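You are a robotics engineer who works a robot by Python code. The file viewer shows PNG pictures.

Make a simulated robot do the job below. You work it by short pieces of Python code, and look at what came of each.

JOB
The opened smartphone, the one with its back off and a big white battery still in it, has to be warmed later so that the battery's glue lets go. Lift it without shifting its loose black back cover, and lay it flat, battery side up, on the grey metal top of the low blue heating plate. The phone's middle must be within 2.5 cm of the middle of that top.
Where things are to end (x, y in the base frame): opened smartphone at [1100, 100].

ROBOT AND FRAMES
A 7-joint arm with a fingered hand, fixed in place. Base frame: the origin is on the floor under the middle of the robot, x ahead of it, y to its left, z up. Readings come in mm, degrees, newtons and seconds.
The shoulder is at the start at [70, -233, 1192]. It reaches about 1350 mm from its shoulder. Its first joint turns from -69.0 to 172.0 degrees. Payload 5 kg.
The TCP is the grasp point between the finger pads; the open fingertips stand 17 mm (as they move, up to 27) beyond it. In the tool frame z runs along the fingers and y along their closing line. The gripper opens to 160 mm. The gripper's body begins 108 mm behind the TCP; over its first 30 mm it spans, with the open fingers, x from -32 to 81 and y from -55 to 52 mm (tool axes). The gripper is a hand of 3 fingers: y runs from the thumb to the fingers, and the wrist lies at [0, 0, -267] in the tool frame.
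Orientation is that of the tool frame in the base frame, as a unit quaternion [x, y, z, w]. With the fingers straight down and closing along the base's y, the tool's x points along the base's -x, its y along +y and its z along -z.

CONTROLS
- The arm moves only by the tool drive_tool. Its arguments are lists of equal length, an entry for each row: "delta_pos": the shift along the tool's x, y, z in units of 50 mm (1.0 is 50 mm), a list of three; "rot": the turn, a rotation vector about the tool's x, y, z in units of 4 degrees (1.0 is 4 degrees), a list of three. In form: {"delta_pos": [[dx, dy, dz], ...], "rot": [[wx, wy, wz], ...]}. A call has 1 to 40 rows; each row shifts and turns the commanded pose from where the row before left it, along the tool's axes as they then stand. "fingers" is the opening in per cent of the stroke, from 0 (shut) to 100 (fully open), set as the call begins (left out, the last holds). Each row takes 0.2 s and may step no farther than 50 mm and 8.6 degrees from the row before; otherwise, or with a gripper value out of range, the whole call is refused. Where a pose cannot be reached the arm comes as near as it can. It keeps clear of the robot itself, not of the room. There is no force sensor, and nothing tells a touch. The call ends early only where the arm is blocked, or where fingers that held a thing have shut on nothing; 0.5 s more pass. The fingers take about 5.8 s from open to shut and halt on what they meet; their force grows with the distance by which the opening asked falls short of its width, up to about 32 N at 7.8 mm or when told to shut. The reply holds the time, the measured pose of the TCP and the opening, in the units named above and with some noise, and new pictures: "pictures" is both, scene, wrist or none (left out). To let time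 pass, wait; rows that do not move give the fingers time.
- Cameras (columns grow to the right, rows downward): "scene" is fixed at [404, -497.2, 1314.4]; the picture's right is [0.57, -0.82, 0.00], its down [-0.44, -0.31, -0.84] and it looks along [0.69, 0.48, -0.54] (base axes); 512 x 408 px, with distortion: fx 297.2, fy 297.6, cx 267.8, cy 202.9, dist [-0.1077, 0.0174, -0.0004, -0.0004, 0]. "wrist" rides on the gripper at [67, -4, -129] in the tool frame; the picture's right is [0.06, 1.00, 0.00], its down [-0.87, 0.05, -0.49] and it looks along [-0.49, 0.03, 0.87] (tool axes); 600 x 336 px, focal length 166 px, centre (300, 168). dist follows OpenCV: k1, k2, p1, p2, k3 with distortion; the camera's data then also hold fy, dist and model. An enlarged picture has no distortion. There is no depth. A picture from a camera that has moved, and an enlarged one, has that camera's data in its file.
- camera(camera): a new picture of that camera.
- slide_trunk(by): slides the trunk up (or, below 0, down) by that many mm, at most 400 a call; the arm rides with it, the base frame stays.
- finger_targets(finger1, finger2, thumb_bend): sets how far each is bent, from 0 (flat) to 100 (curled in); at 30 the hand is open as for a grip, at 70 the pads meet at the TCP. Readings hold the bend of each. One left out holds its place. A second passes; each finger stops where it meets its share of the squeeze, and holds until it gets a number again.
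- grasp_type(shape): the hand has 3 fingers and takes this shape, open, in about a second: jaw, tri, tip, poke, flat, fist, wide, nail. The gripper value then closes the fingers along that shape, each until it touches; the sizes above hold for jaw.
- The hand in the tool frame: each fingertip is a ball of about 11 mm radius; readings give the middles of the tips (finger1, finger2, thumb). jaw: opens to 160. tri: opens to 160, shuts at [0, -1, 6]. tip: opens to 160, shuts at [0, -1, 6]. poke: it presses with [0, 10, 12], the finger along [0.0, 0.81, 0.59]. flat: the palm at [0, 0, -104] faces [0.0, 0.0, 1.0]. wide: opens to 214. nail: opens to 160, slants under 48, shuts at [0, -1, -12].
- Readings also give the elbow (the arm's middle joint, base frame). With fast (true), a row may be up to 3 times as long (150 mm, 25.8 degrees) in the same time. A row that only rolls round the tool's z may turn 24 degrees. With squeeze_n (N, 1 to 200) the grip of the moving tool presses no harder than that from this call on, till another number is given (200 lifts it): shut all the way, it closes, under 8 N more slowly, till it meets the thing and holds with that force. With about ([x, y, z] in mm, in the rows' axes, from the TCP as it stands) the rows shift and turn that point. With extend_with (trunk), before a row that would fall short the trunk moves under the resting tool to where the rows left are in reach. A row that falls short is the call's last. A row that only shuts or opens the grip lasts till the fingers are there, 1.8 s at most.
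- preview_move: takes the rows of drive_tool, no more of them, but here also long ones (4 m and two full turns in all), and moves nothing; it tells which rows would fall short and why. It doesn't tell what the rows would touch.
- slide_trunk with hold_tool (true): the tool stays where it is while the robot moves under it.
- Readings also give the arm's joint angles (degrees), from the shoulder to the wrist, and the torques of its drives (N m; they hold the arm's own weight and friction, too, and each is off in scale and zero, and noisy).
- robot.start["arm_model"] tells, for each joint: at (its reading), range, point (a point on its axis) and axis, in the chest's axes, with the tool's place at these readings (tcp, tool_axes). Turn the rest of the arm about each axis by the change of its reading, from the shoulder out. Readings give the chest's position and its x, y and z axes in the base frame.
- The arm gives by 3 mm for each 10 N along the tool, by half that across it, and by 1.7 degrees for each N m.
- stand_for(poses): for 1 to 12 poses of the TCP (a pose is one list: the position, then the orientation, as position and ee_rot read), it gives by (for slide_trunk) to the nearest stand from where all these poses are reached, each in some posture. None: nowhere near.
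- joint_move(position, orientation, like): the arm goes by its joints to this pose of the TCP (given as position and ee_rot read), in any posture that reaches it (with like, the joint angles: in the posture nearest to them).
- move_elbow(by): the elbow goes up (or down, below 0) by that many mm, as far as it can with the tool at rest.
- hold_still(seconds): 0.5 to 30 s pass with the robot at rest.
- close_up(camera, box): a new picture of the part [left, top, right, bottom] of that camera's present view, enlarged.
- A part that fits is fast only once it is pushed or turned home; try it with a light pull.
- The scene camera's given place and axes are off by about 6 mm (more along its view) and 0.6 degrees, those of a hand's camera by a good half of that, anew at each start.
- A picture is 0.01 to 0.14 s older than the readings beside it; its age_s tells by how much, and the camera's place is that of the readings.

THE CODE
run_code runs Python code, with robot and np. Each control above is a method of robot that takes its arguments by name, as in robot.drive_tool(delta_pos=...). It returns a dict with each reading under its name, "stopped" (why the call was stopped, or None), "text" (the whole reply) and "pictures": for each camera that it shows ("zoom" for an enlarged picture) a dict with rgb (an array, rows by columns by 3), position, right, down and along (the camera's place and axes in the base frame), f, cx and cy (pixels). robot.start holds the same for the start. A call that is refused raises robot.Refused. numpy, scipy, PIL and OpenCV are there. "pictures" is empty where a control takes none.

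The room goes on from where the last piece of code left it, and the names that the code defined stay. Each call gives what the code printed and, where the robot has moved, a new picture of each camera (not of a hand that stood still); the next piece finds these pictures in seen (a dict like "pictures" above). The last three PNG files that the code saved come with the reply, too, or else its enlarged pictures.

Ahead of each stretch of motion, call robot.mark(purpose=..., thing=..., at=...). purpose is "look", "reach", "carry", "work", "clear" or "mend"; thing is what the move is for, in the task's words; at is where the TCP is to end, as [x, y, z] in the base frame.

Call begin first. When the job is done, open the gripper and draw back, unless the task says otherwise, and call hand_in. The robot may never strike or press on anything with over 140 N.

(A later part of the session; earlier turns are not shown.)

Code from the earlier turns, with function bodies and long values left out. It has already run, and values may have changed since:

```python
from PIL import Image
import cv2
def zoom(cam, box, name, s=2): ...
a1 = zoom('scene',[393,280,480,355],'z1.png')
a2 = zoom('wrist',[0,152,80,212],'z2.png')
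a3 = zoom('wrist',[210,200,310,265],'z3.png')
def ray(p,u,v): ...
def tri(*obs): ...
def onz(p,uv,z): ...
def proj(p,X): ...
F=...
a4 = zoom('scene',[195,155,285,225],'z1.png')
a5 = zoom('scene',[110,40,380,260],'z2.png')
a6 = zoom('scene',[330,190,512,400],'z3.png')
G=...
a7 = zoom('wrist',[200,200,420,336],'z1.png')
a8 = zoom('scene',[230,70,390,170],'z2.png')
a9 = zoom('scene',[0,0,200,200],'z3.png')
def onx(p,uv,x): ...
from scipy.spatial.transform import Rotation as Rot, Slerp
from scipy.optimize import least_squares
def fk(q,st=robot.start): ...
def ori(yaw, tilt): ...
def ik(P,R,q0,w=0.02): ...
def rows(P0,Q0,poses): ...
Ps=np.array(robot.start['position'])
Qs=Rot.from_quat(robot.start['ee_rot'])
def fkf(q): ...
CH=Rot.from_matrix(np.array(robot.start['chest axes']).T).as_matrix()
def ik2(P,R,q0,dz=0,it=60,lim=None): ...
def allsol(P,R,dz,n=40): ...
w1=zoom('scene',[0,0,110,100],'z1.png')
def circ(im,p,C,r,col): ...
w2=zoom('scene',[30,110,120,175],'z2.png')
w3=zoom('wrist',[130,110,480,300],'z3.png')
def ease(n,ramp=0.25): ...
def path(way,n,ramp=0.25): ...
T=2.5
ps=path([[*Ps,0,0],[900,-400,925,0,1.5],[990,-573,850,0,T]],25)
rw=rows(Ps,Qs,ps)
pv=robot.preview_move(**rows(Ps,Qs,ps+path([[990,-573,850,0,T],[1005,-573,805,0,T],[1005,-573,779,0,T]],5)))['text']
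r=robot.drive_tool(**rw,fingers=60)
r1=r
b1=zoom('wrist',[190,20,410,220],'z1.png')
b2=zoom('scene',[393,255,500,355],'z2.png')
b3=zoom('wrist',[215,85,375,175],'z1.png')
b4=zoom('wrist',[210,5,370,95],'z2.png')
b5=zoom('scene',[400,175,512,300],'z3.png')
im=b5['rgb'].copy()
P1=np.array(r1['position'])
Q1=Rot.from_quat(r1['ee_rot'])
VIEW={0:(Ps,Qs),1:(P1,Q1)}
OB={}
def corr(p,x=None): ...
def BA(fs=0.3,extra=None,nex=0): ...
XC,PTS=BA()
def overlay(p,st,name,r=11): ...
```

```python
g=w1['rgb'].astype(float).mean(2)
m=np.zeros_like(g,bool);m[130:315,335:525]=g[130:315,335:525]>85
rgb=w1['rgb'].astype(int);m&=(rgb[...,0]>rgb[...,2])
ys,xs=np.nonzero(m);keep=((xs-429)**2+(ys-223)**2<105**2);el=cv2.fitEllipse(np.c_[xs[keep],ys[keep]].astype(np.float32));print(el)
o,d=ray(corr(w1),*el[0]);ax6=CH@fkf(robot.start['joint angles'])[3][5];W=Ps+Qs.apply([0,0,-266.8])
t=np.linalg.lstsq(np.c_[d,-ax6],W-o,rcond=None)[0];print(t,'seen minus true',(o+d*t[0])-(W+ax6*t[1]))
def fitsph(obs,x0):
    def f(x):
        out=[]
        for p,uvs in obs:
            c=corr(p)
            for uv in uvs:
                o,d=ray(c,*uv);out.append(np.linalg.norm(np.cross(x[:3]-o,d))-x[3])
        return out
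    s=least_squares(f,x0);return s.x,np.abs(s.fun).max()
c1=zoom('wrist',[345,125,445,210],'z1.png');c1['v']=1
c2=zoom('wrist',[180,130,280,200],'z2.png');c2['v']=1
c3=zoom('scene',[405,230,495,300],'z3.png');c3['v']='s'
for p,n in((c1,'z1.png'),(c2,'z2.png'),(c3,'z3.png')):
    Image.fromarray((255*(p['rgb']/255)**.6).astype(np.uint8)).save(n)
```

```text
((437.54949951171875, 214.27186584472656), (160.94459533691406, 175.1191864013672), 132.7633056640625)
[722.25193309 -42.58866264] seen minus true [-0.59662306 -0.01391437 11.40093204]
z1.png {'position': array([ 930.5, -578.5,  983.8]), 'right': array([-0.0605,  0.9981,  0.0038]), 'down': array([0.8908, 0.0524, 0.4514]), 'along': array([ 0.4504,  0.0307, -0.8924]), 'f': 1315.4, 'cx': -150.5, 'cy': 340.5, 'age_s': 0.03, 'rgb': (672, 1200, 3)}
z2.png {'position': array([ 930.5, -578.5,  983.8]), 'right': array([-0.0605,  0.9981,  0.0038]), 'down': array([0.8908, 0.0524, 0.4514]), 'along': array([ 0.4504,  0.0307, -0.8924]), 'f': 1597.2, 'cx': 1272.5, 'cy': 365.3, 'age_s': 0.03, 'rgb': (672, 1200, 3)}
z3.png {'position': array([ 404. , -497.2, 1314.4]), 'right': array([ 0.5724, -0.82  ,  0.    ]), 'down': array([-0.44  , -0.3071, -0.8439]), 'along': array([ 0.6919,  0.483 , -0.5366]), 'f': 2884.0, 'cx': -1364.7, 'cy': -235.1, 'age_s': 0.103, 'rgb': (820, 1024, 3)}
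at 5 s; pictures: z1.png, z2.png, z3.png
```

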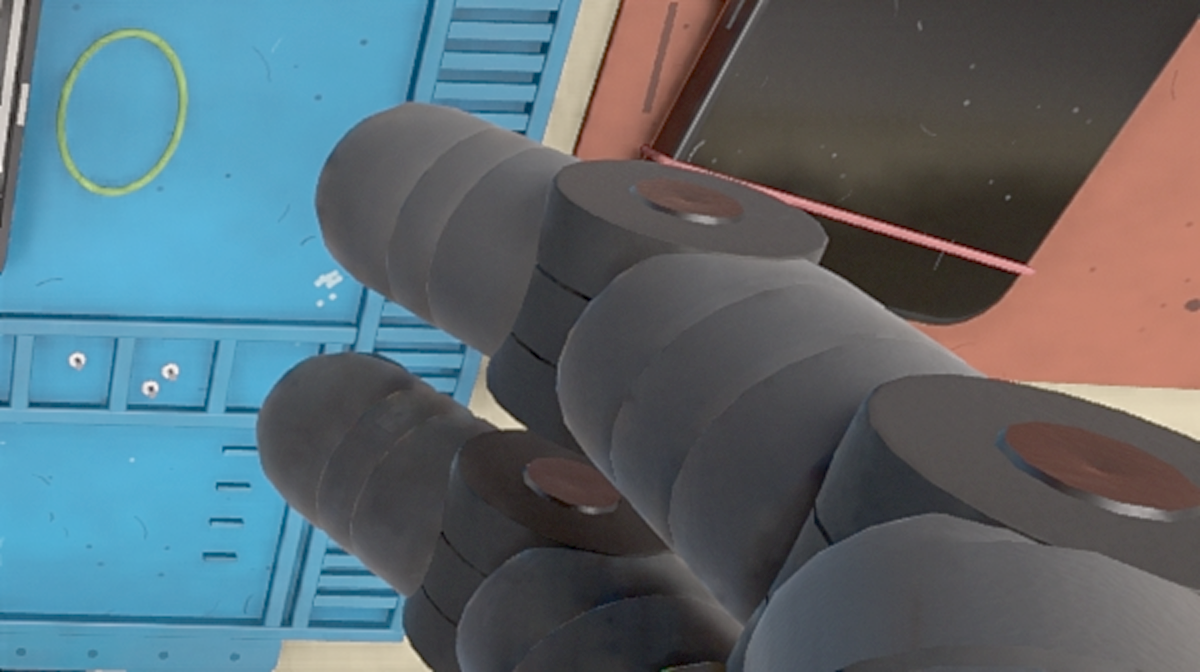

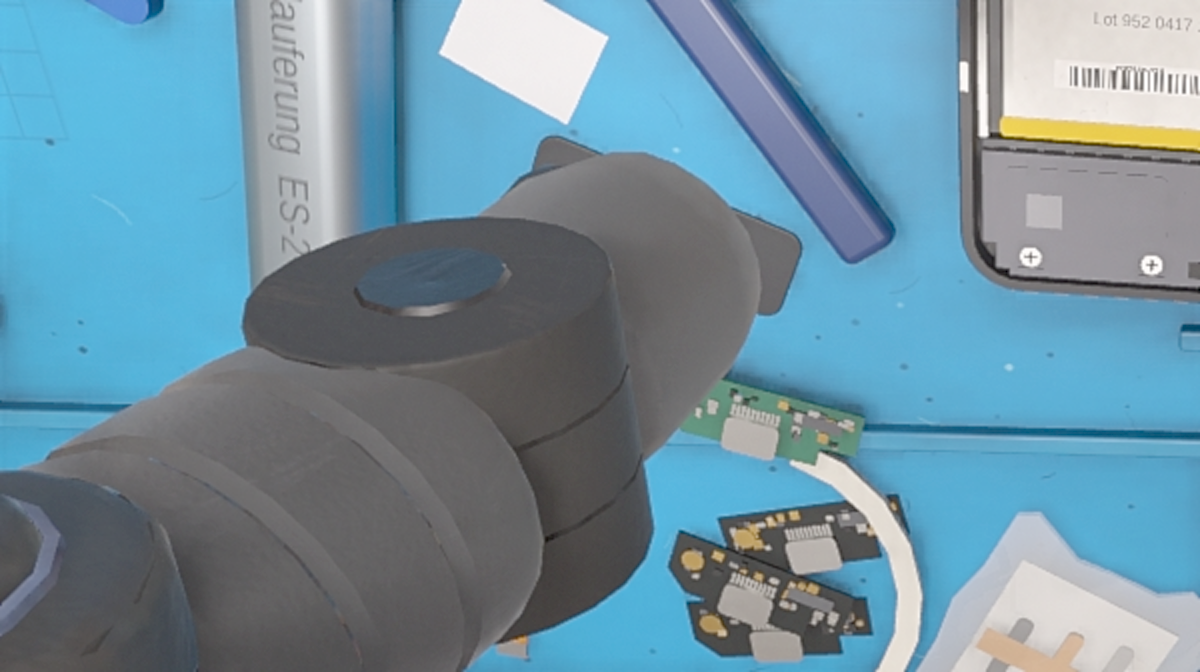

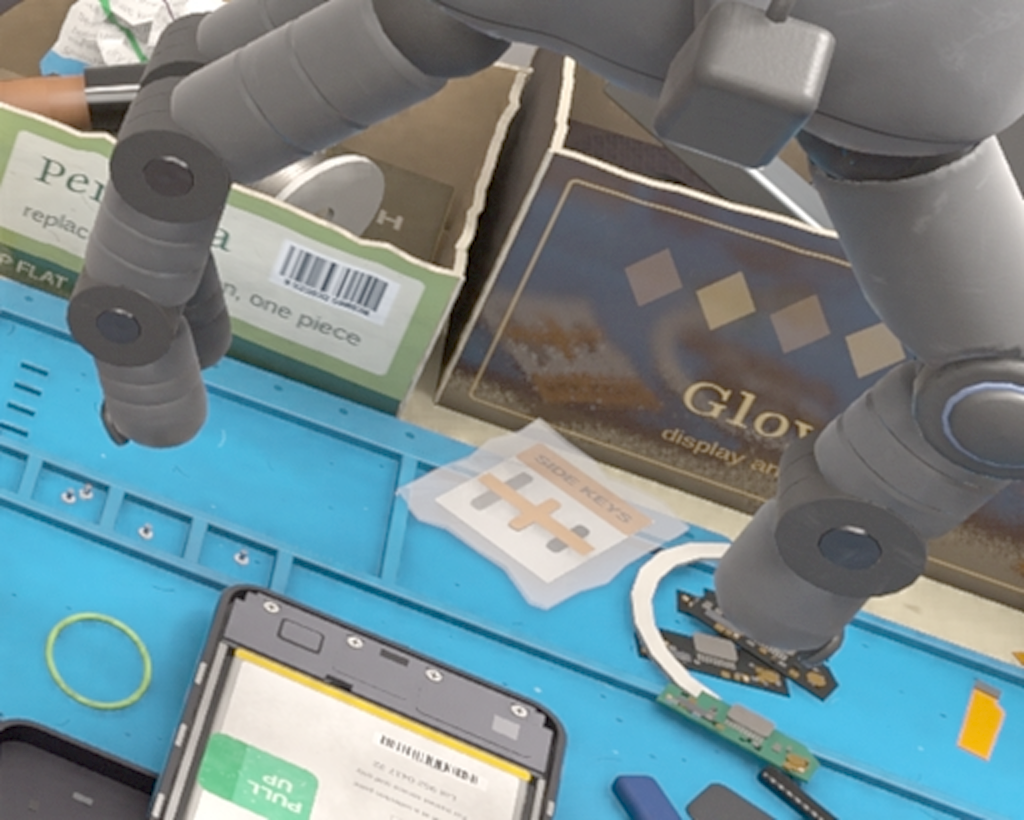

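```python
n,lab,stt,cen=cv2.connectedComponentsWithStats(m.astype(np.uint8));
keep=((xs-429)**2+(ys-223)**2<95**2)&(xs-ys<315);el=cv2.fitEllipse(np.c_[xs[keep],ys[keep]].astype(np.float32));print(el)
o,d=ray(corr(w1),*el[0]);t=np.linalg.lstsq(np.c_[d,-ax6],W-o,rcond=None)[0];print(t,'seen minus true',(o+d*t[0])-(W+ax6*t[1]))
SIL={'f1':([(c1,[(412,102),(380,110),(345,134),(322,168),(316,200),(322,240)]),(c3,[(206,410),(200,430),(183,443),(160,447),(135,441)])],1,0),
'f2':([(c1,[(350,352),(310,358),(275,382),(258,420),(262,460)]),(c3,[(231,335),(224,356),(208,367)])],1,1),
'th':([(c2,[(635,152),(680,166),(725,202),(752,245),(759,290),(750,335)]),(c3,[(716,580),(718,608),(738,634),(765,648),(795,650)])],1,2),
'f1_0':([(w3,[(910,160),(917,135),(935,119),(958,113)]),(w2,[(388,485),(378,505),(360,514),(340,516),(315,510),(298,496)])],0,0),
'f2_0':([(w3,[(874,260),(878,238),(895,223),(915,220)]),(w2,[(517,445),(508,465),(490,476),(470,478),(448,472),(431,456)])],0,1)}
ST={0:robot.start,1:r1}
for k,(obs,v,i) in SIL.items():
    P,Q=VIEW[v];t=np.array(ST[v]['fingertips'][i]);x,e=fitsph(obs,np.r_[P+Q.apply(t),10]);print(k,(Q.inv().apply(x[:3]-P)-t).round(1),x[3].round(1),round(e,2))
def extra(x,pts,ex):
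    out=[]
    o,d=ray(corr(w1,x),*el[0]);nn=np.cross(d,ax6);out.append((W-o)@nn/np.linalg.norm(nn)/1.0)
    for k,(obs,v,i) in SIL.items():
        P,Q=VIEW[v];C=P+Q.apply(np.array(ST[v]['fingertips'][i])+[0,0,ex[2]])
        for p,uvs in obs:
            c=corr(p,x)
            for uv in uvs:
                o,d=ray(c,*uv);out.append((np.linalg.norm(np.cross(C-o,d))-(11+ex[int(i==2)]))/1.0)
    out.append(ex[2]/1.5)
    return np.array(out)
XC,PTS=BA(extra=extra,nex=3)
for k,v in PTS.items(): print(k,*v)
overlay(b2,r1,'z1.png');overlay(b1,r1,'z2.png');overlay(w2,robot.start,'z3.png')
```

```text
((428.8721618652344, 223.80462646484375), (123.41291809082031, 185.15359497070312), 134.13621520996094)
[728.63365662 -35.66682799] seen minus true [-4.31336220e-01 -8.88915937e-03  9.46469259e+00]
f1 [-2.5  2.1 -6.9] 10.1 0.24
f2 [-2.1  0.3 -6.8] 9.6 0.13
th [-3.8  1.1 -5.3] 11.3 0.39
f1_0 [-0.7  0.7 -9.5] 9.8 0.13
f2_0 [-0.4  0.3 -9.6] 9.6 0.22
rms 0.48 cal [-2.09 -3.83 -1.38 -0.2   0.41 -0.15  0.77 -0.35  8.44  0.31 -0.06  0.14
 -0.23 -0.05] sd [2.13 1.5  2.32 0.1  0.2  0.09 0.72 0.57 1.14 0.12 0.21 0.09 0.24 0.27] ex [-0.99  0.61 -0.37]
s1 [1025.  -556.1  755.9] [0.7 0.5 1.2]
s2 [1024.8 -574.6  756.1] [0.7 0.5 1.2]
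s3 [1024.6 -591.8  755.9] [0.7 0.5 1.2]
s4 [1024.3 -609.7  756.2] [0.7 0.6 1.2]
pink [ 898.7 -557.8  755.7] [0.6 0.6 1.2]
l1 [ 876.3 -608.7  756.9] [0.6 0.6 1.3]
l2 [ 888.8 -608.8  756.3] [0.6 0.6 1.2]
g1 [ 916.3 -551.   755.3] [0.6 0.6 1.2]
g2 [ 916.8 -560.   755.5] [0.6 0.6 1.2]
g3 [ 915.5 -612.1  755.5] [0.6 0.6 1.2]
ring [ 997.6 -525.2  742.3] [0.7 0.6 1.2]
spot [ 873.  -522.8  741.7] [0.7 0.6 1.2]
cov_sq [ 907.3 -662.8  743.8] [0.6 0.6 1.3]
cov_tab [ 918.4 -526.5  743.5] [0.7 0.6 1.2]
h_nl [1067.1  183.7  826.3] [1.2 0.7 1.8]
h_nr [1067.7   27.5  826.3] [1.  0.6 1.6]
h_fl [1132.4  183.7  825.9] [1.3 0.8 2. ]
h_fr [1133.    27.5  825.7] [1.1 0.6 1.8]
w_a [1012.8 -682.2  741.5] [0.7 0.6 1.3]
w_b [ 999.2 -674.4  741.3] [0.7 0.6 1.3]
w_c [ 988.9 -691.6  741.4] [0.7 0.7 1.3]
scr1 [1053.8 -548.3  742. ] [0.8 0.6 1.2]
scr2 [1048.9 -526.6  742.3] [0.8 0.6 1.2]
rv1 [ 965.8 -503.7  868.3] [0.6 0.6 1.2]
rv2 [ 966.5 -502.5  909.7] [0.6 0.6 1.1]
rv3 [ 978.7 -636.3  870.9] [0.8 0.6 1.4]
rv4 [ 980.1 -647.8  910.3] [0.9 0.7 1.3]
ru1 [ 633.6  301.4 1075.2] [0.5 1.  1.1]
ru2 [ 632.9  288.2 1113.3] [0.6 1.2 1. ]
ru3 [ 647.3  130.8 1074.6] [0.5 0.8 1. ]
ru4 [ 645.7  147.6 1113. ] [0.5 0.8 1. ]
sock1 [1265.3  149.2  949.1] [1.9 1.1 2.4]
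sock2 [1270.4   68.5  947.5] [1.8 1.  2.3]
at 5 s; pictures: z1.png, z2.png, z3.png
```

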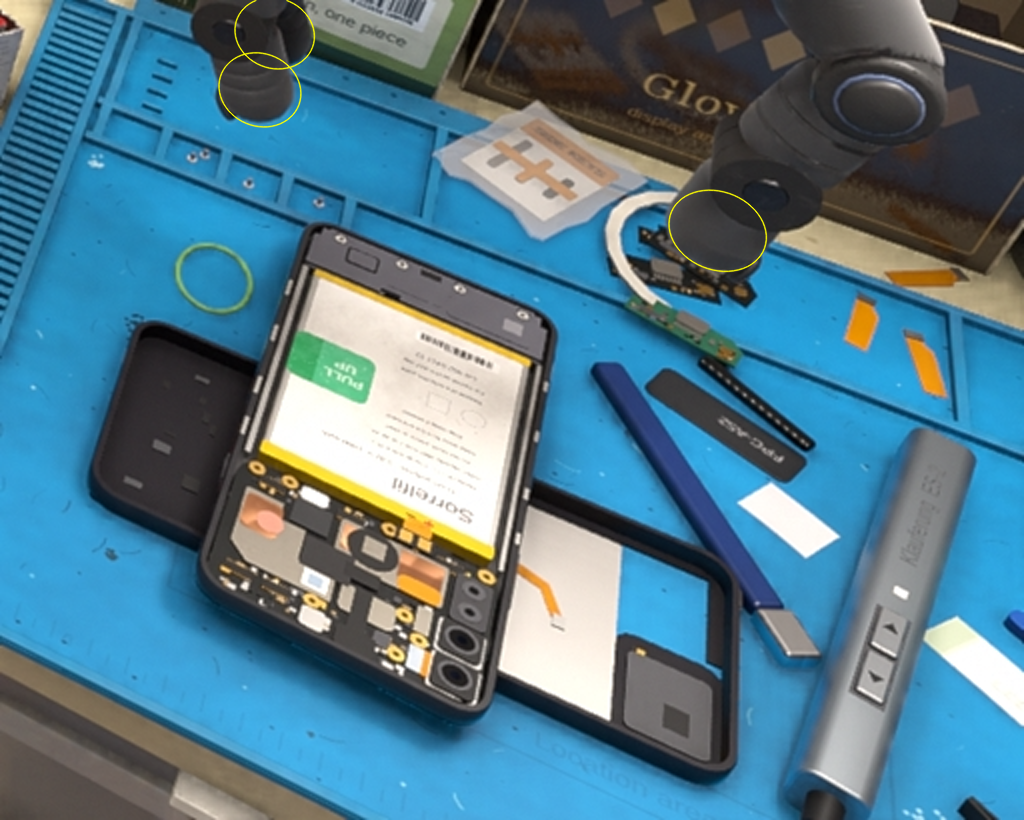

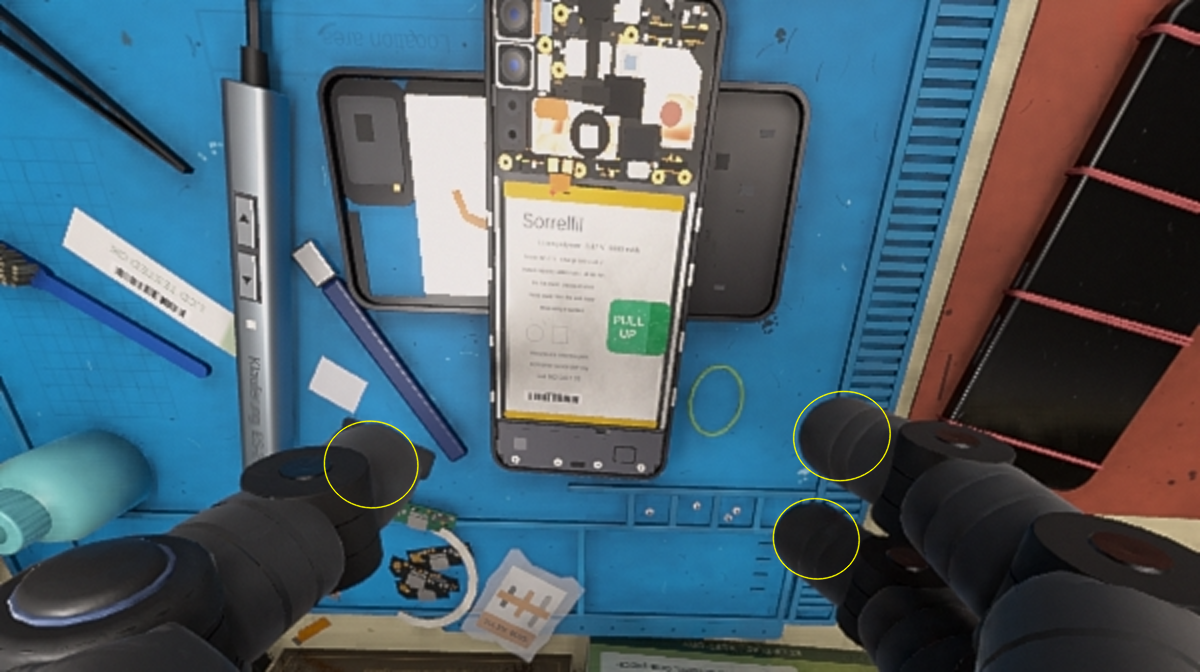

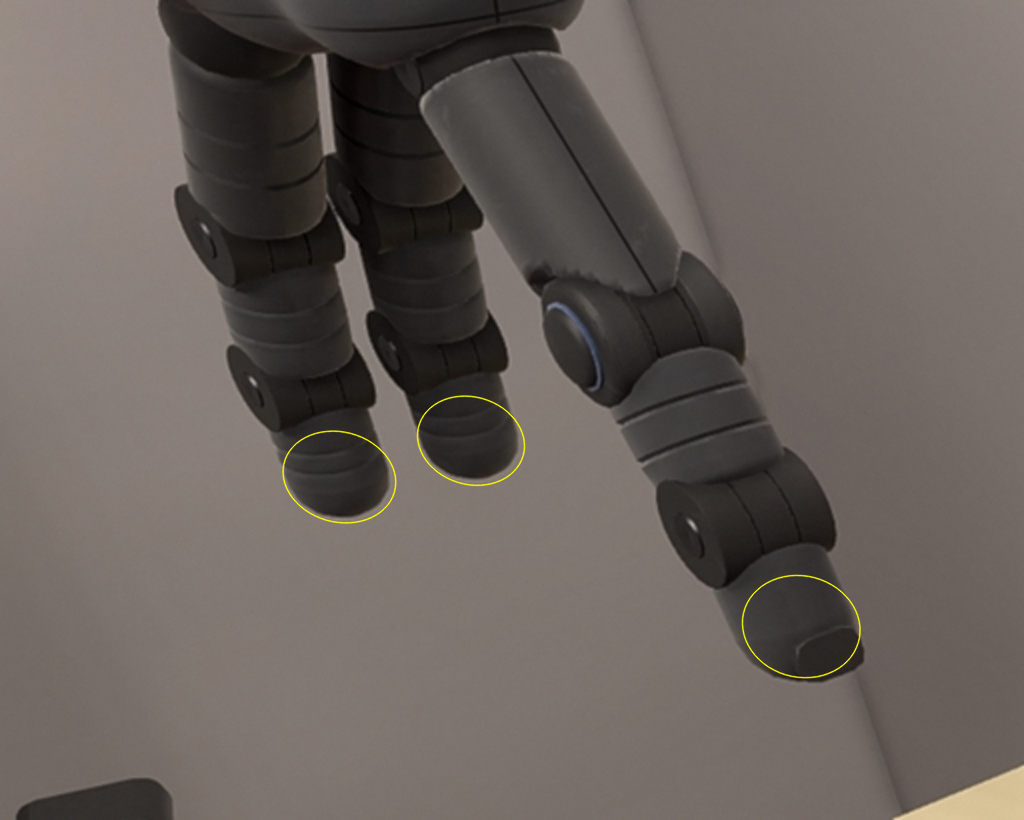

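```python
A1,A2,B2,B3,B4=[corr(p) for p in (a1,a2,b2,b3,b4)]
print('clips',tri((A1,(634,466)),(B4,(429,598))),tri((A1,(659,332)),(B3,(396,271))),tri((A1,(329,135)),(B3,(801,396))),tri((A1,(273,318)),(B4,(894,599))))
print('spud tip',tri((A1,(752,238)),(B3,(325,528))),'spud joint',tri((A1,(964,558)),(B3,(35,140))))
ZT=757.5
L=[onz(B3,uv,ZT) for uv in [(788,520),(813,350),(832,215),(851,70)]]+[onz(B4,uv,ZT) for uv in [(940,300),(957,170)]]
Rr=[onz(B3,uv,ZT) for uv in [(396,510),(393,340),(390,200),(387,60)]]+[onz(B4,uv,ZT) for uv in [(419,290),(416,130)]]
print(np.array(L),np.array(Rr))
print('far',[onz(B3,uv,ZT) for uv in [(460,565),(730,579)]],'near',[onz(B4,uv,ZT) for uv in [(500,47),(890,84)]])
print('cover far',[onz(B3,uv,749.5) for uv in [(150,204),(385,212),(835,227),(970,231)]])
print('spud',[onz(B3,uv,745) for uv in [(343,518),(308,541),(70,137),(22,160)]])
def rrect(cx,cy,L,Wd,rad,yaw,z):
    pts=[]
    for sx,sy,a0 in((1,1,0),(-1,1,90),(-1,-1,180),(1,-1,270)):
        for a in np.radians(np.linspace(a0,a0+90,8)): pts.append([sx*(L/2-rad)+rad*np.cos(a),sy*(Wd/2-rad)+rad*np.sin(a),0])
    return Rot.from_euler('z',yaw,degrees=True).apply(pts)+[cx,cy,z]
def poly(im,p,X,col): cv2.polylines(im,[np.round(np.array([proj(p,x) for x in X])*16).astype(np.int32)],True,col,1,cv2.LINE_AA,4)
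for p,n in((A1,'z1.png'),(A2,'z2.png'),(B3,'z3.png')):
    im=(255*(p['rgb']/255)**.55).astype(np.uint8)
    poly(im,p,rrect(949,-582,165,76,9,-.6,757.5),(255,255,0));poly(im,p,rrect(949,-582,165,76,9,-.6,749.5),(255,0,0))
    Image.fromarray(im).save(n)
```

```text
clips (array([ 933. , -617.8,  757. ]), [0.0, 0.0]) (array([ 974.9, -618.4,  756.7]), [0.0, 0.0]) (array([ 993.2, -545.5,  755.8]), [0.2, 0.2]) (array([ 928.8, -544.7,  756.4]), [0.2, 0.2])
spud tip (array([1028.5, -636.1,  746. ]), [0.1, 0.1]) spud joint (array([ 958.2, -681.4,  747.2]), [0.2, 0.2])
[[1016.7 -545.6  757.5]
 [ 984.2 -544.9  757.5]
 [ 961.1 -544.5  757.5]
 [ 938.6 -544.3  757.5]
 [ 890.4 -543.4  757.5]
 [ 875.7 -543.4  757.5]] [[1019.1 -619.6  757.5]
 [ 986.8 -619.1  757.5]
 [ 963.  -618.9  757.5]
 [ 941.5 -618.7  757.5]
 [ 893.5 -617.9  757.5]
 [ 875.7 -617.7  757.5]]
far [array([1029.7, -607.6,  757.5]), array([1029.6, -555.4,  757.5])] near [array([ 866.5, -606.2,  757.5]), array([ 867.2, -553.8,  757.5])]
cover far [array([ 967.4, -662.2,  749.5]), array([ 966.3, -621.3,  749.5]), array([ 964.2, -542.4,  749.5]), array([ 963.5, -518.6,  749.5])]
spud [array([1026.6, -632.5,  745. ]), array([1032. , -639.8,  745. ]), array([ 957.7, -676.5,  745. ]), array([ 962. , -685.4,  745. ])]
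at 5 s; pictures: z1.png, z2.png, z3.png
```

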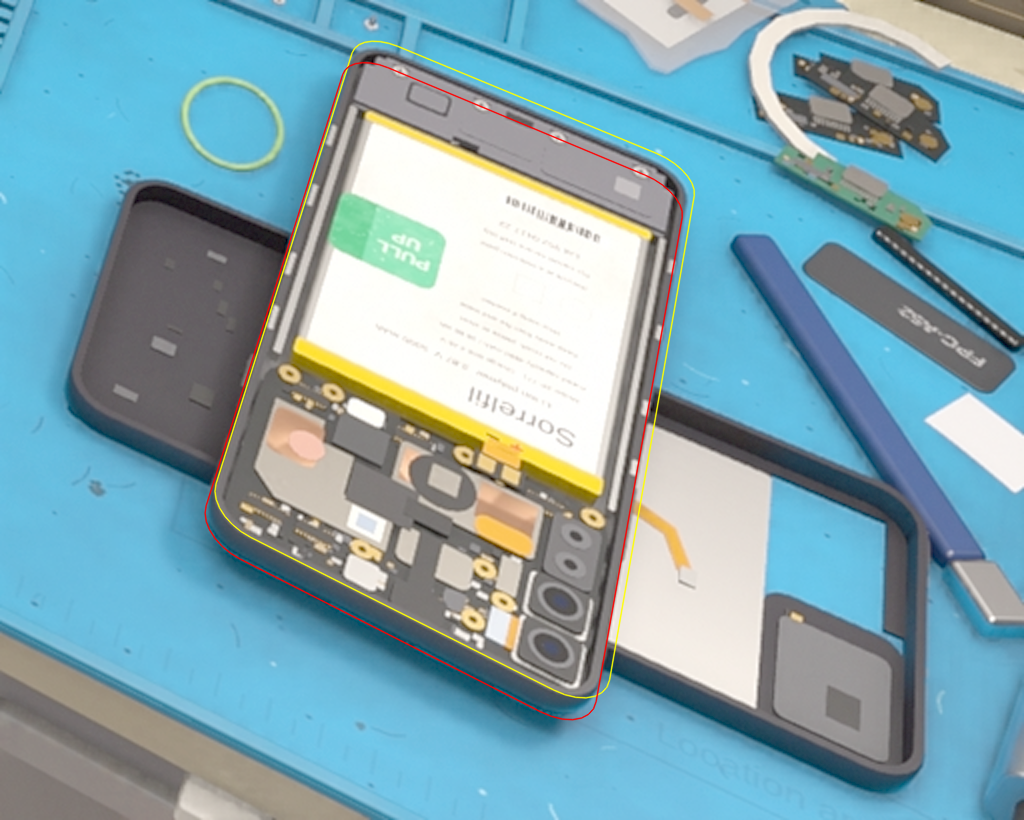

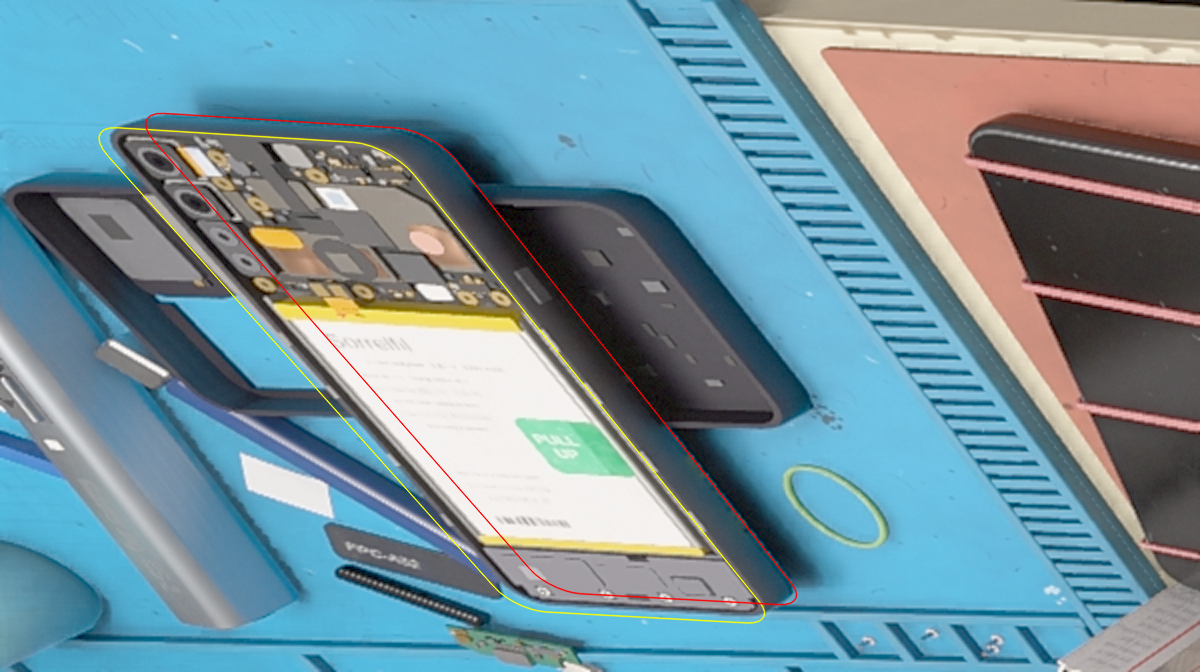

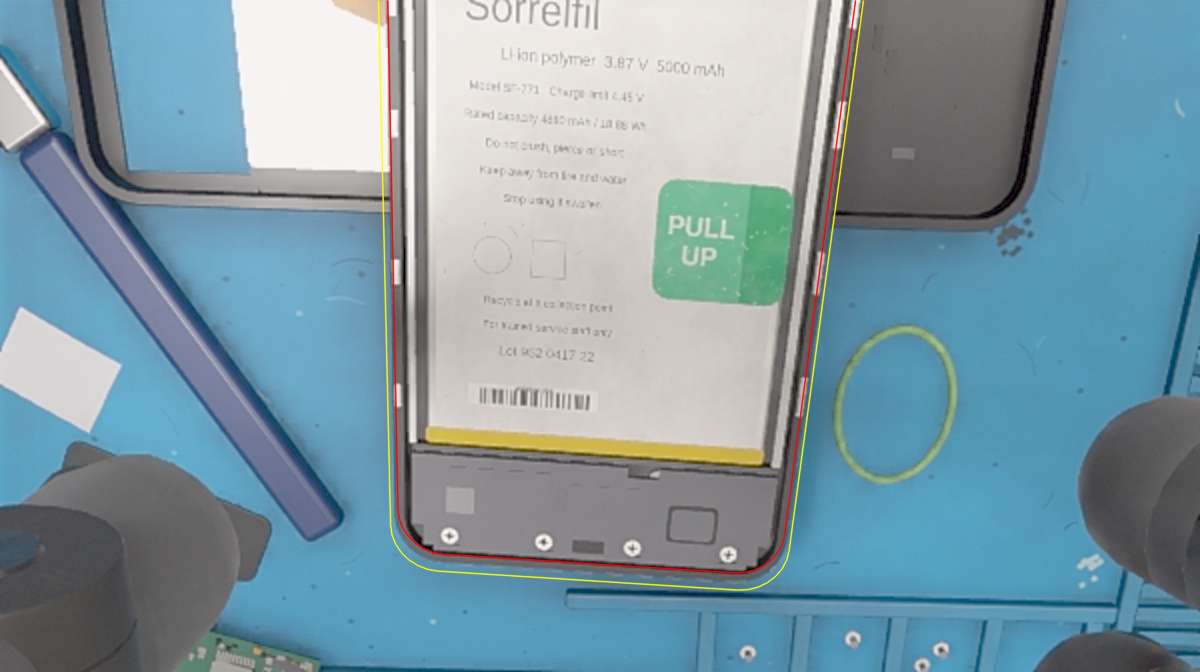

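```python
YW=-0.85
def cur(r): return np.array(r['position']),Rot.from_quat(r['ee_rot'])
CMD=(np.array([990,-573,850.]),ori(0,T))
ps=path([[*P1,0,T],[1001,-581.5,805,YW,T],[1002.8,-582.2,774,YW,T]],8,0.35)
ps2=ps+path([[1002.8,-582.2,774,YW,T],[1002.8,-582.2,760.5,YW,T]],2)+path([[1002.8,-582.2,760.5,YW,T],[1002.8,-582.2,800,YW,T]],4)
pv=robot.preview_move(**rows(P1,Q1,ps2))['text'];print(pv)
assert 'every row' in pv
robot.mark(purpose='reach',thing='opened smartphone',at=[1003,-582,761])
r=robot.drive_tool(**rows(*CMD,ps),fingers=51.5);print(r['text']);r2=r;CMD=ps[-1]
VIEW[2]=cur(r);ST[2]=r
d1=zoom('wrist',[205,105,395,215],'z1.png');d1['v']=2
d2=zoom('scene',[405,255,480,325],'z2.png');d2['v']='s'
for p,n in((d1,'z1.png'),(d2,'z2.png')):
    Image.fromarray((255*(p['rgb']/255)**.65).astype(np.uint8)).save(n)
```

```text
every row is in reach
fingertips at the last pose, as now bent (base frame): [[986.0, -523.0, 796.0], [1016.0, -523.0, 795.0], [999.0, -641.0, 797.0]]
time: 7.4
position: [1003.7, -583.8, 774.8]
ee_rot: [0.009, 1.0, 0.0, -0.024]
gripper_width: 82.2
shape: jaw
bend: [49.0, 49.0, 49.0]
fingertips: [[14.7, 52.0, 5.5], [-15.8, 51.7, 6.7], [0.0, -52.7, 5.1]]
joint angles: [95.9, 24.6, -143.0, 29.7, -68.0, 45.7, 11.8]
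joint torques: [64.25, -2.59, 6.93, -12.44, -0.05, -0.6, 0.09]
elbow: [588.4, -448.3, 1217.1]
joints allow a turn about the tool's z of: [170.0, -180.0]
trunk travel left (down, up): [-582.0, 358.0]
chest position: [7.0, -5.4, 1191.6]
chest axes: [[1.0, 0.0, -0.006], [0.0, 1.0, 0.0044], [0.006, -0.0044, 1.0]]
z1.png {'position': array([ 941.4, -586.2,  907.2]), 'right': array([-4.49e-02,  9.99e-01,  9.00e-04]), 'down': array([0.8914, 0.0397, 0.4516]), 'along': array([ 0.4511,  0.021 , -0.8922]), 'f': 1016.4, 'cx': 600.5, 'cy': 385.3, 'age_s': 0.038, 'rgb': (672, 1200, 3)}
z2.png {'position': array([ 404. , -497.2, 1314.4]), 'right': array([ 0.5724, -0.82  ,  0.    ]), 'down': array([-0.44  , -0.3071, -0.8439]), 'along': array([ 0.6919,  0.483 , -0.5366]), 'f': 3101.0, 'cx': -1421.7, 'cy': -558.3, 'age_s': 0.043, 'rgb': (820, 1024, 3)}
at 7 s; pictures: scene, wrist, z1.png, z2.png
```

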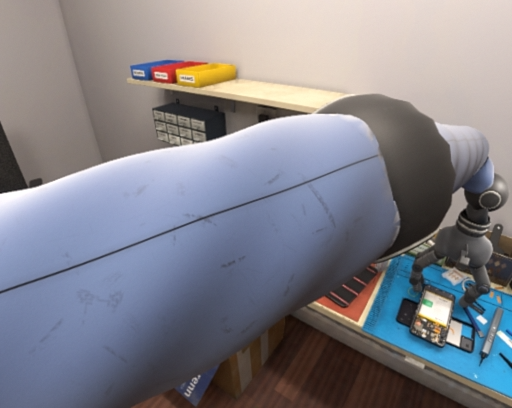

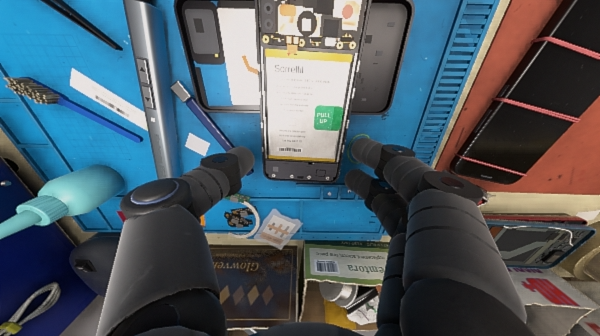

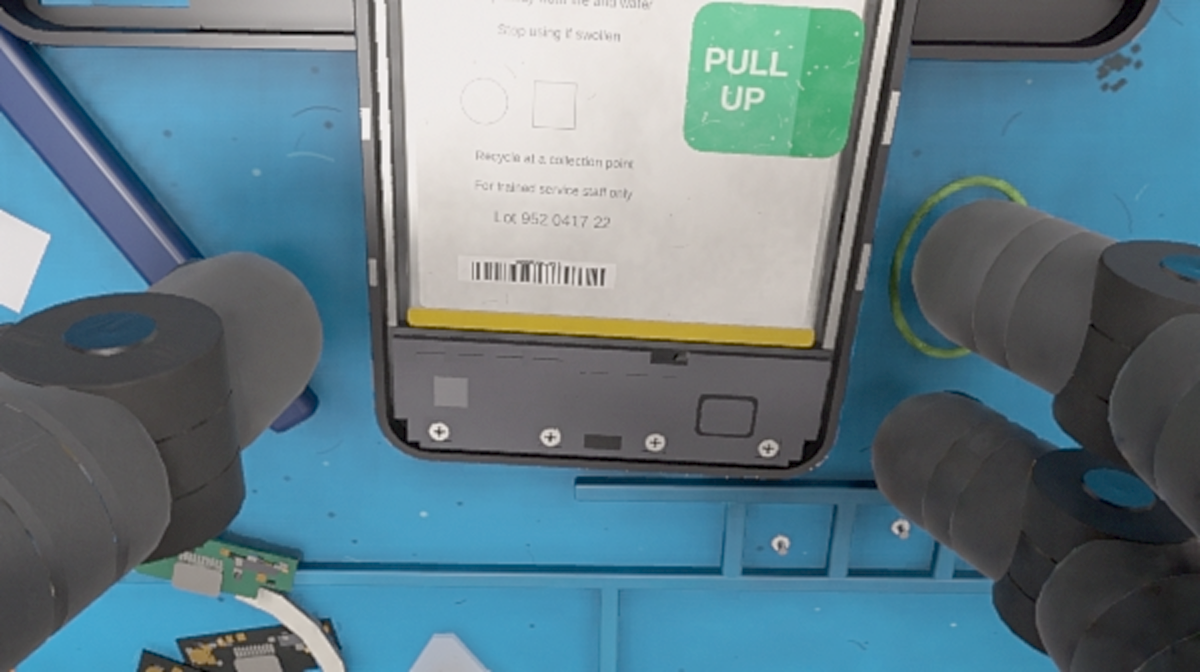

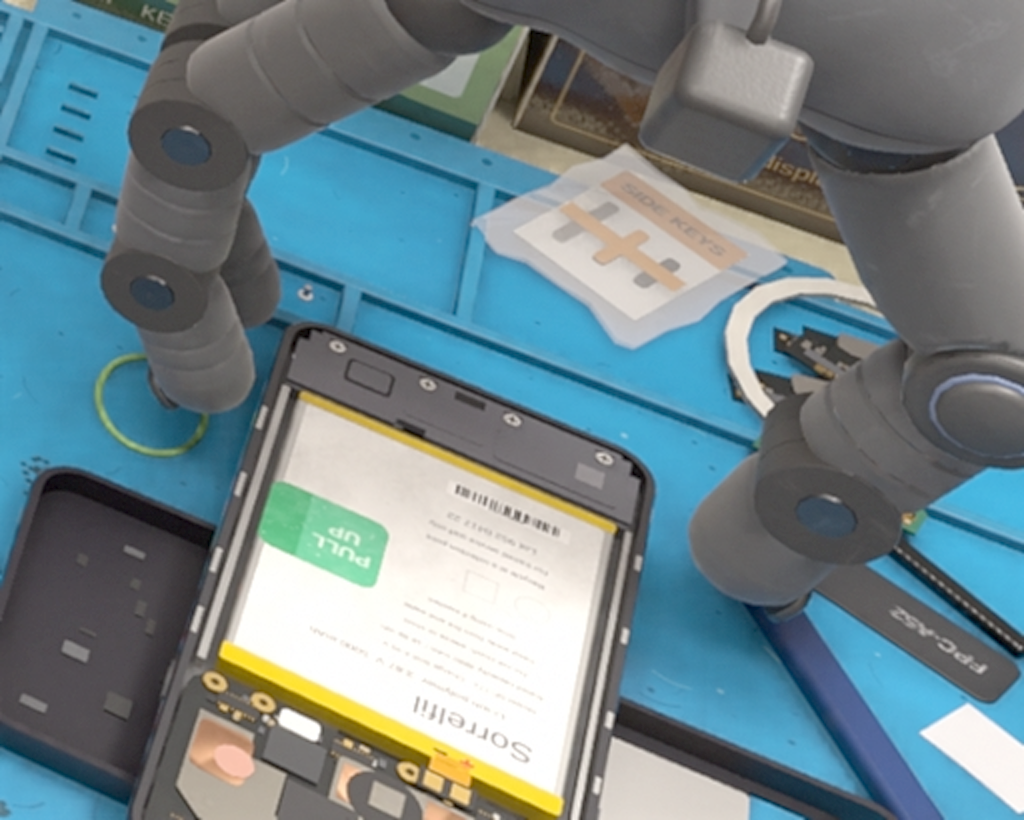

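```python
for k,p,uv in [('s1',d1,(768.5,448)),('s2',d1,(655,442)),('s3',d1,(550,437)),('s4',d1,(439,431.5)),('scr1',d1,(780,543)),('scr2',d1,(900,527))]: OB[k].append((p,uv))
OB['rw1']=[(d2,(152,293)),(d1,(1208,268))];OB['rw3']=[(d2,(826,516)),(d1,(110,330))]
OB['clipR']=[(d2,(624,636)),(d1,(365,123)),(b3,(396,271))];OB['clipL']=[(d2,(262,416)),(d1,(863,266)),(b3,(801,396))]
del OB['rw1']
SIL['f1_2']=([(d1,[(985,199),(950,209),(922,237),(912,272),(920,305)]),(d2,[(254,372),(248,395),(230,409),(207,413),(183,406)])],2,0)
SIL['f2_2']=([(d1,[(940,392),(905,400),(880,423),(872,455),(880,487)]),(d2,[(280,290),(274,313),(256,326)])],2,1)
SIL['th_2']=([(d1,[(240,252),(280,264),(310,294),(323,335),(314,372)]),(d2,[(690,540),(696,568),(718,592),(750,604),(775,606)])],2,2)
XC,PTS=BA(extra=extra,nex=3)
for k in ('s1','s4','g1','g3','clipR','clipL','w_a','w_b','ring','h_nl','h_fr'): print(k,*PTS[k])
for k,(obs,v,i) in SIL.items():
    P,Q=VIEW[v];t=np.array(ST[v]['fingertips'][i]);x,e=fitsph(obs,np.r_[P+Q.apply(t),10]);print(k,x[:3].round(1),(Q.inv().apply(x[:3]-P)).round(1),x[3].round(1),round(e,2))
D1=corr(d1)
print([onz(D1,uv,756.3) for uv in [(376,410),(366,250),(356,60),(845,410),(878,230),(908,60),(450,461),(770,478)]])
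```

```text
rms 0.57 cal [-1.64 -4.13 -1.84 -0.19  0.35 -0.13  0.49 -0.47  7.63  0.3  -0.14  0.16
 -0.29 -0.03] sd [2.06 1.45 2.04 0.09 0.17 0.09 0.67 0.47 1.1  0.11 0.18 0.09 0.24 0.26] ex [-0.91  0.65 -0.3 ]
s1 [1025.1 -556.2  756.8] [0.5 0.4 1.1]
s4 [1024.3 -609.9  757.1] [0.6 0.4 1.1]
g1 [ 916.5 -551.2  756.1] [0.5 0.4 1.1]
g3 [ 915.6 -612.2  756.3] [0.5 0.4 1.2]
clipR [ 974.9 -618.5  757.6] [0.5 0.4 1.2]
clipL [ 992.8 -546.1  757.9] [0.6 0.4 1.2]
w_a [1012.8 -682.3  742.4] [0.6 0.5 1.2]
w_b [ 999.2 -674.5  742.2] [0.6 0.5 1.2]
ring [ 997.7 -525.4  743.1] [0.6 0.4 1.1]
h_nl [1067.4  183.4  826.9] [1.1 0.7 1.7]
h_fr [1133.3   27.1  826.4] [1.  0.6 1.6]
f1 [ 975.5 -516.1  844.7] [14.3 57.7  6.4] 10.1 0.23
f2 [1005.3 -516.8  843.4] [-15.6  57.1   6.3] 9.5 0.13
th [ 991.2 -634.   843.6] [ -1.7 -60.1   6.5] 11.2 0.37
f1_0 [ 644.2  306.1 1049.2] [15.4 90.1  6.5] 9.9 0.19
f2_0 [ 674.5  306.  1048.7] [-14.9  90.    6.9] 9.6 0.21
f1_2 [ 989.  -532.   768.3] [15.3 51.5  7.2] 9.8 0.13
f2_2 [1019.6 -532.4  766.7] [-15.3  51.7   7.4] 9.7 0.11
th_2 [1002.9 -636.   768.7] [ -0.4 -52.2   6.2] 11.5 0.47
[array([1021.2, -620. ,  756.3]), array([ 994. , -620. ,  756.3]), array([ 966.7, -619.6,  756.3]), array([1017.8, -544.6,  756.3]), array([ 987.6, -544.4,  756.3]), array([ 963.4, -544.3,  756.3]), array([1030.3, -608.4,  756.3]), array([1031.2, -555.1,  756.3])]
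at 7 s; pictures: none, as the robot has not moved
```

```python
def go(ps,**kw):
    global CMD
    r=robot.drive_tool(**rows(*CMD,ps),**kw);CMD=ps[-1];print(r['text']);return r
c=CMD[0].copy();Q=CMD[1]
robot.mark(purpose='reach',thing='opened smartphone',at=[1002,-583,762])
r=go([(c+[-1,.7,-6.5],Q),(c+[-1.5,.9,-11],Q),(c+[-1.5,.9,-12.9],Q)])
assert r['stopped'] is None and abs(r['position'][2]-762)<1.5 and abs(r['position'][1]+582.9)<1.2
r=go([CMD]*3,fingers=0,squeeze_n=28);r3=r
VIEW[3]=cur(r);ST[3]=r
e1=zoom('wrist',[205,105,395,215],'z1.png');e1['v']=3
e2=zoom('scene',[393,280,480,355],'z2.png');e2['v']='s'
e3=zoom('wrist',[160,0,430,150],'z3.png');e3['v']=3
```

```text
time: 8.5
position: [1001.6, -581.1, 762.8]
ee_rot: [0.009, 1.0, 0.001, -0.022]
gripper_width: 82.0
shape: jaw
bend: [49.0, 50.0, 49.0]
fingertips: [[14.7, 52.0, 5.5], [-14.1, 51.3, 5.8], [0.0, -52.7, 5.1]]
joint angles: [95.3, 25.1, -141.9, 30.1, -67.4, 44.7, 12.3]
joint torques: [60.1, -3.44, 5.82, -10.77, -0.22, -0.67, 0.17]
elbow: [590.3, -449.0, 1212.3]
joints allow a turn about the tool's z of: [170.0, -190.0]
trunk travel left (down, up): [-582.0, 358.0]
chest position: [6.5, -5.2, 1191.7]
chest axes: [[1.0, 0.0, -0.0055], [0.0, 1.0, 0.0043], [0.0055, -0.0043, 1.0]]
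Traceback (most recent call last):
  File "code18", line 7, in <module>
    assert r['stopped'] is None and abs(r['position'][2]-762)<1.5 and abs(r['position'][1]+582.9)<1.2
           ^^^^^^^^^^^^^^^^^^^^^^^^^^^^^^^^^^^^^^^^^^^^^^^^^^^^^^^^^^^^^^^^^^^^^^^^^^^^^^^^^^^^^^^^^^
AssertionError
at 8 s; pictures: scene, wrist
```

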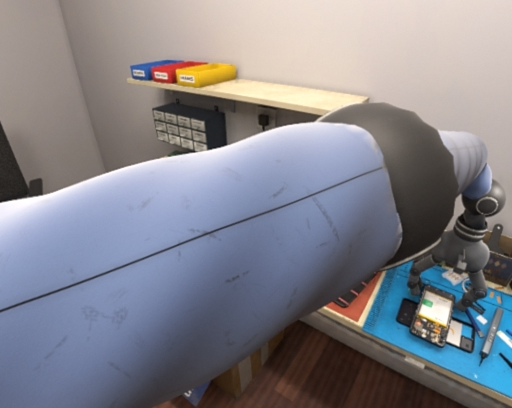

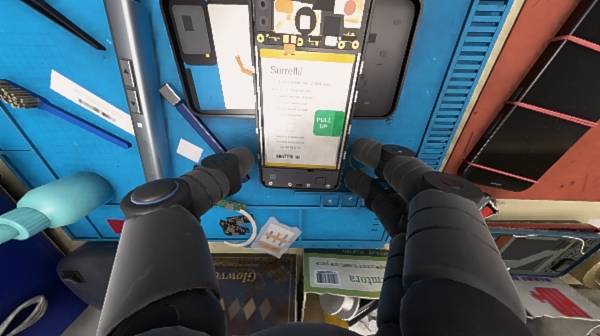

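```python
r3=r;VIEW[3]=cur(r);ST[3]=r
e1=zoom('wrist',[205,105,395,215],'z1.png');e1['v']=3
e2=zoom('scene',[405,255,480,325],'z2.png');e2['v']='s'
for p,n in((e1,'z1.png'),(e2,'z2.png')):
    Image.fromarray((255*(p['rgb']/255)**.65).astype(np.uint8)).save(n)
print([proj(corr(e1),PTS[k][0]).round() for k in ('s1','s2','s3','s4','scr1')])
```

```text
z1.png {'position': array([ 941.3, -584.6,  896.7]), 'right': array([-0.0445,  0.999 ,  0.0042]), 'down': array([0.8897, 0.0377, 0.4549]), 'along': array([ 0.4544,  0.0241, -0.8905]), 'f': 1016.4, 'cx': 600.5, 'cy': 385.3, 'age_s': 0.027, 'rgb': (672, 1200, 3)}
z2.png {'position': array([ 404. , -497.2, 1314.4]), 'right': array([ 0.5724, -0.82  ,  0.    ]), 'down': array([-0.44  , -0.3071, -0.8439]), 'along': array([ 0.6919,  0.483 , -0.5366]), 'f': 3101.0, 'cx': -1421.7, 'cy': -558.3, 'age_s': 0.099, 'rgb': (820, 1024, 3)}
[array([765., 488.]), array([645., 483.]), array([534., 477.]), array([416., 472.]), array([778., 582.])]
at 8 s; pictures: z1.png, z2.png
```

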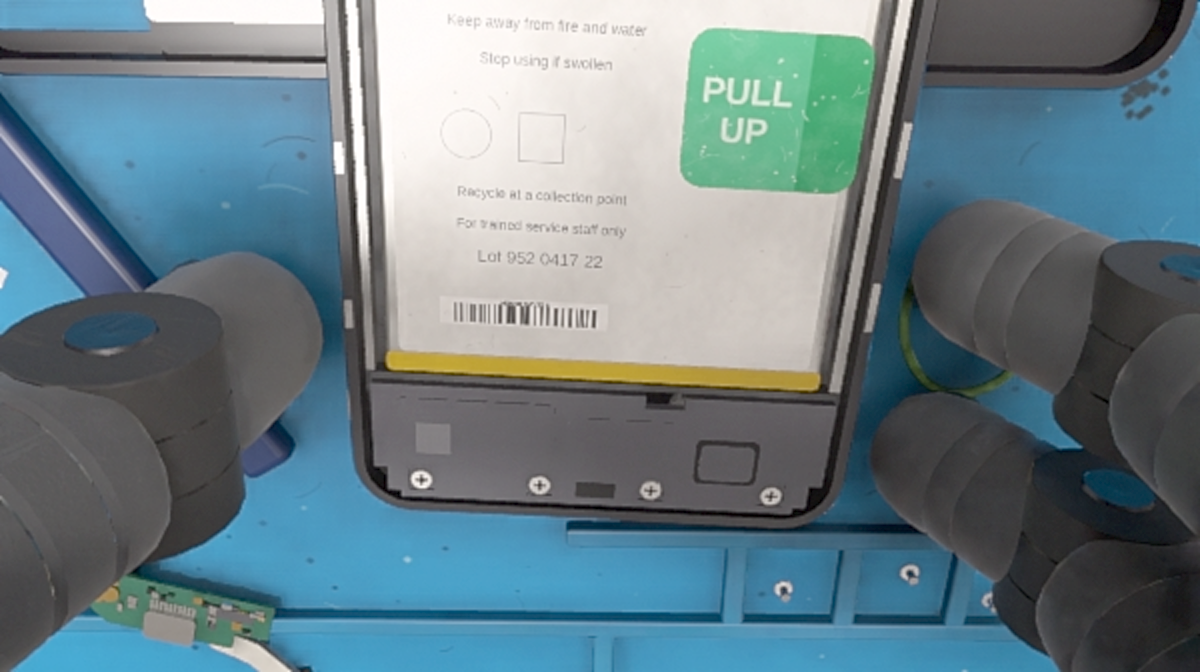

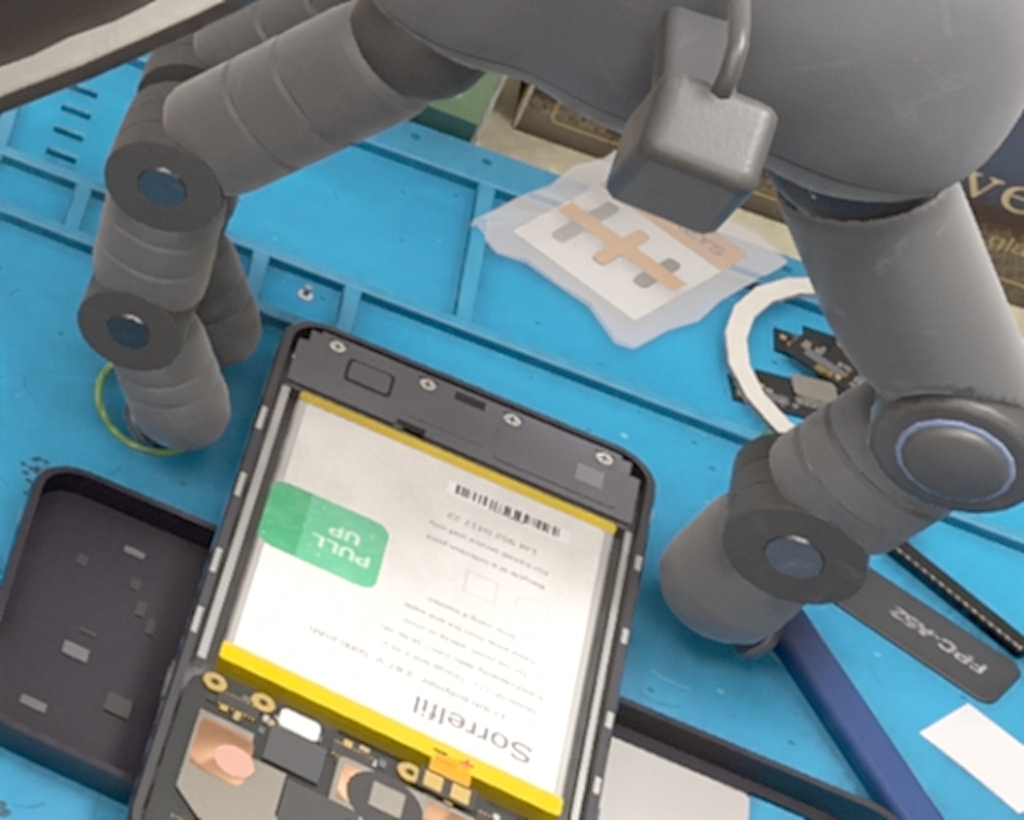

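```python
import inspect
def BA(fs=0.3,extra=None,nex=0):
    keys=list(OB);nc=14+6*len(VIEW)
    sig=np.r_[[5]*3,[.5]*3,[3,3,5],[.3]*3,fs,fs,np.tile([.6]*3+[.15]*3,len(VIEW))]
    x0=np.r_[np.zeros(nc),np.concatenate([tri(*OB[k])[0] for k in keys]),np.zeros(nex)];x0[:14]=XC[:14]
    def f(x):
        cache={};res=[x[:nc]/sig]
        for i,k in enumerate(keys):
            for p,uv in OB[k]:
                if id(p) not in cache: cache[id(p)]=corr(p,x[:nc])
                res.append((proj(cache[id(p)],x[nc+3*i:nc+3*i+3])-uv)/1.5)
        if extra: res.append(extra(x[:nc],{k:x[nc+3*i:nc+3*i+3] for i,k in enumerate(keys)},x[len(x)-nex:]))
        return np.concatenate(res)
    s=least_squares(f,x0,loss='soft_l1',f_scale=2);sd=np.sqrt(np.diag(np.linalg.inv(s.jac.T@s.jac)))
    print('rms',np.sqrt(np.mean(s.fun**2)).round(2),'cal',s.x[:14].round(2), 'ex',s.x[len(s.x)-nex:].round(2),'\n',s.x[14:nc].reshape(-1,6).round(2))
    return s.x[:nc],{k:(s.x[nc+3*i:nc+3*i+3].round(2),sd[nc+3*i:nc+3*i+3].round(1)) for i,k in enumerate(keys)}
for k,p,uv in [('s1',e1,(771,496)),('s2',e1,(650.5,490)),('s3',e1,(539.5,485)),('s4',e1,(421.5,479.5)),('scr1',e1,(784,589)),('scr2',e1,(909,573)),('clipR',e1,(338,157)),('clipL',e1,(872,307))]: OB[k].append((p,uv))
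OB['rx3']=[(e2,(794,556)),(e1,(110,330))]
SIL['f1_3']=([(e1,[(985,199),(950,209),(922,237),(912,272),(920,305)]),(e2,[(231,410),(225,433),(207,447),(184,451),(160,444)])],3,0)
SIL['f2_3']=([(e1,[(940,393),(904,401),(878,424),(870,455),(878,487)]),(e2,[(262,328),(255,351),(237,364)])],3,1)
SIL['th_3']=([(e1,[(240,252),(280,264),(310,294),(323,335),(314,372)]),(e2,[(660,579),(666,607),(688,630),(720,642),(745,644)])],3,2)
XC,PTS=BA(extra=extra,nex=3)
for k in ('s1','s4','g1','g3','clipR','clipL','w_a','w_b','ring','h_nl','h_fr'): print(k,*PTS[k])
for k in ('f1_3','f2_3','th_3'):
    obs,v,i=SIL[k];P,Q=VIEW[v];t=np.array(ST[v]['fingertips'][i]);x,e=fitsph(obs,np.r_[P+Q.apply(t),10]);print(k,x[:3].round(1),x[3].round(1),round(e,2),(P+Q.apply(t)+XC[32:35]).round(1))
```

```text
rms 0.53 cal [-3.85 -5.03 -4.56 -0.08  0.09 -0.16  1.28 -0.78  8.31  0.17 -0.37  0.19
 -0.2  -0.18] ex [-0.67  0.65 -0.32] 
 [[-0.04 -0.33 -0.95 -0.09  0.04 -0.02]
 [-0.65  0.17  0.12  0.01 -0.04  0.03]
 [ 1.28  0.3   0.88  0.08 -0.18  0.01]
 [-0.29 -0.18 -0.18 -0.04  0.08 -0.07]]
s1 [1025.01 -555.88  757.41] [0.5 0.3 1.1]
s4 [1024.13 -609.45  757.61] [0.5 0.3 1.1]
g1 [ 916.51 -550.86  756.19] [0.4 0.4 1.1]
g3 [ 915.59 -611.82  756.28] [0.4 0.4 1.1]
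clipR [ 974.81 -618.12  757.87] [0.5 0.4 1.2]
clipL [ 992.72 -545.73  758.38] [0.5 0.4 1.2]
w_a [1012.61 -681.71  742.83] [0.6 0.5 1.1]
w_b [ 999.1  -673.92  742.54] [0.6 0.4 1.1]
ring [ 997.69 -525.09  743.63] [0.5 0.4 1.1]
h_nl [1067.8   183.11  828.48] [1.1 0.7 1.6]
h_fr [1133.45   26.82  828.1 ] [1.  0.6 1.6]
f1_3 [ 987.4 -530.3  756.9] 9.9 0.09 [ 987.3 -529.   757.9]
f2_3 [1017.3 -531.7  756.7] 9.5 0.15 [1016.1 -530.2  756.3]
th_3 [1000.8 -634.   756.9] 11.2 0.28 [1000.1 -634.   757.4]
at 8 s; pictures: none, as the robot has not moved
```

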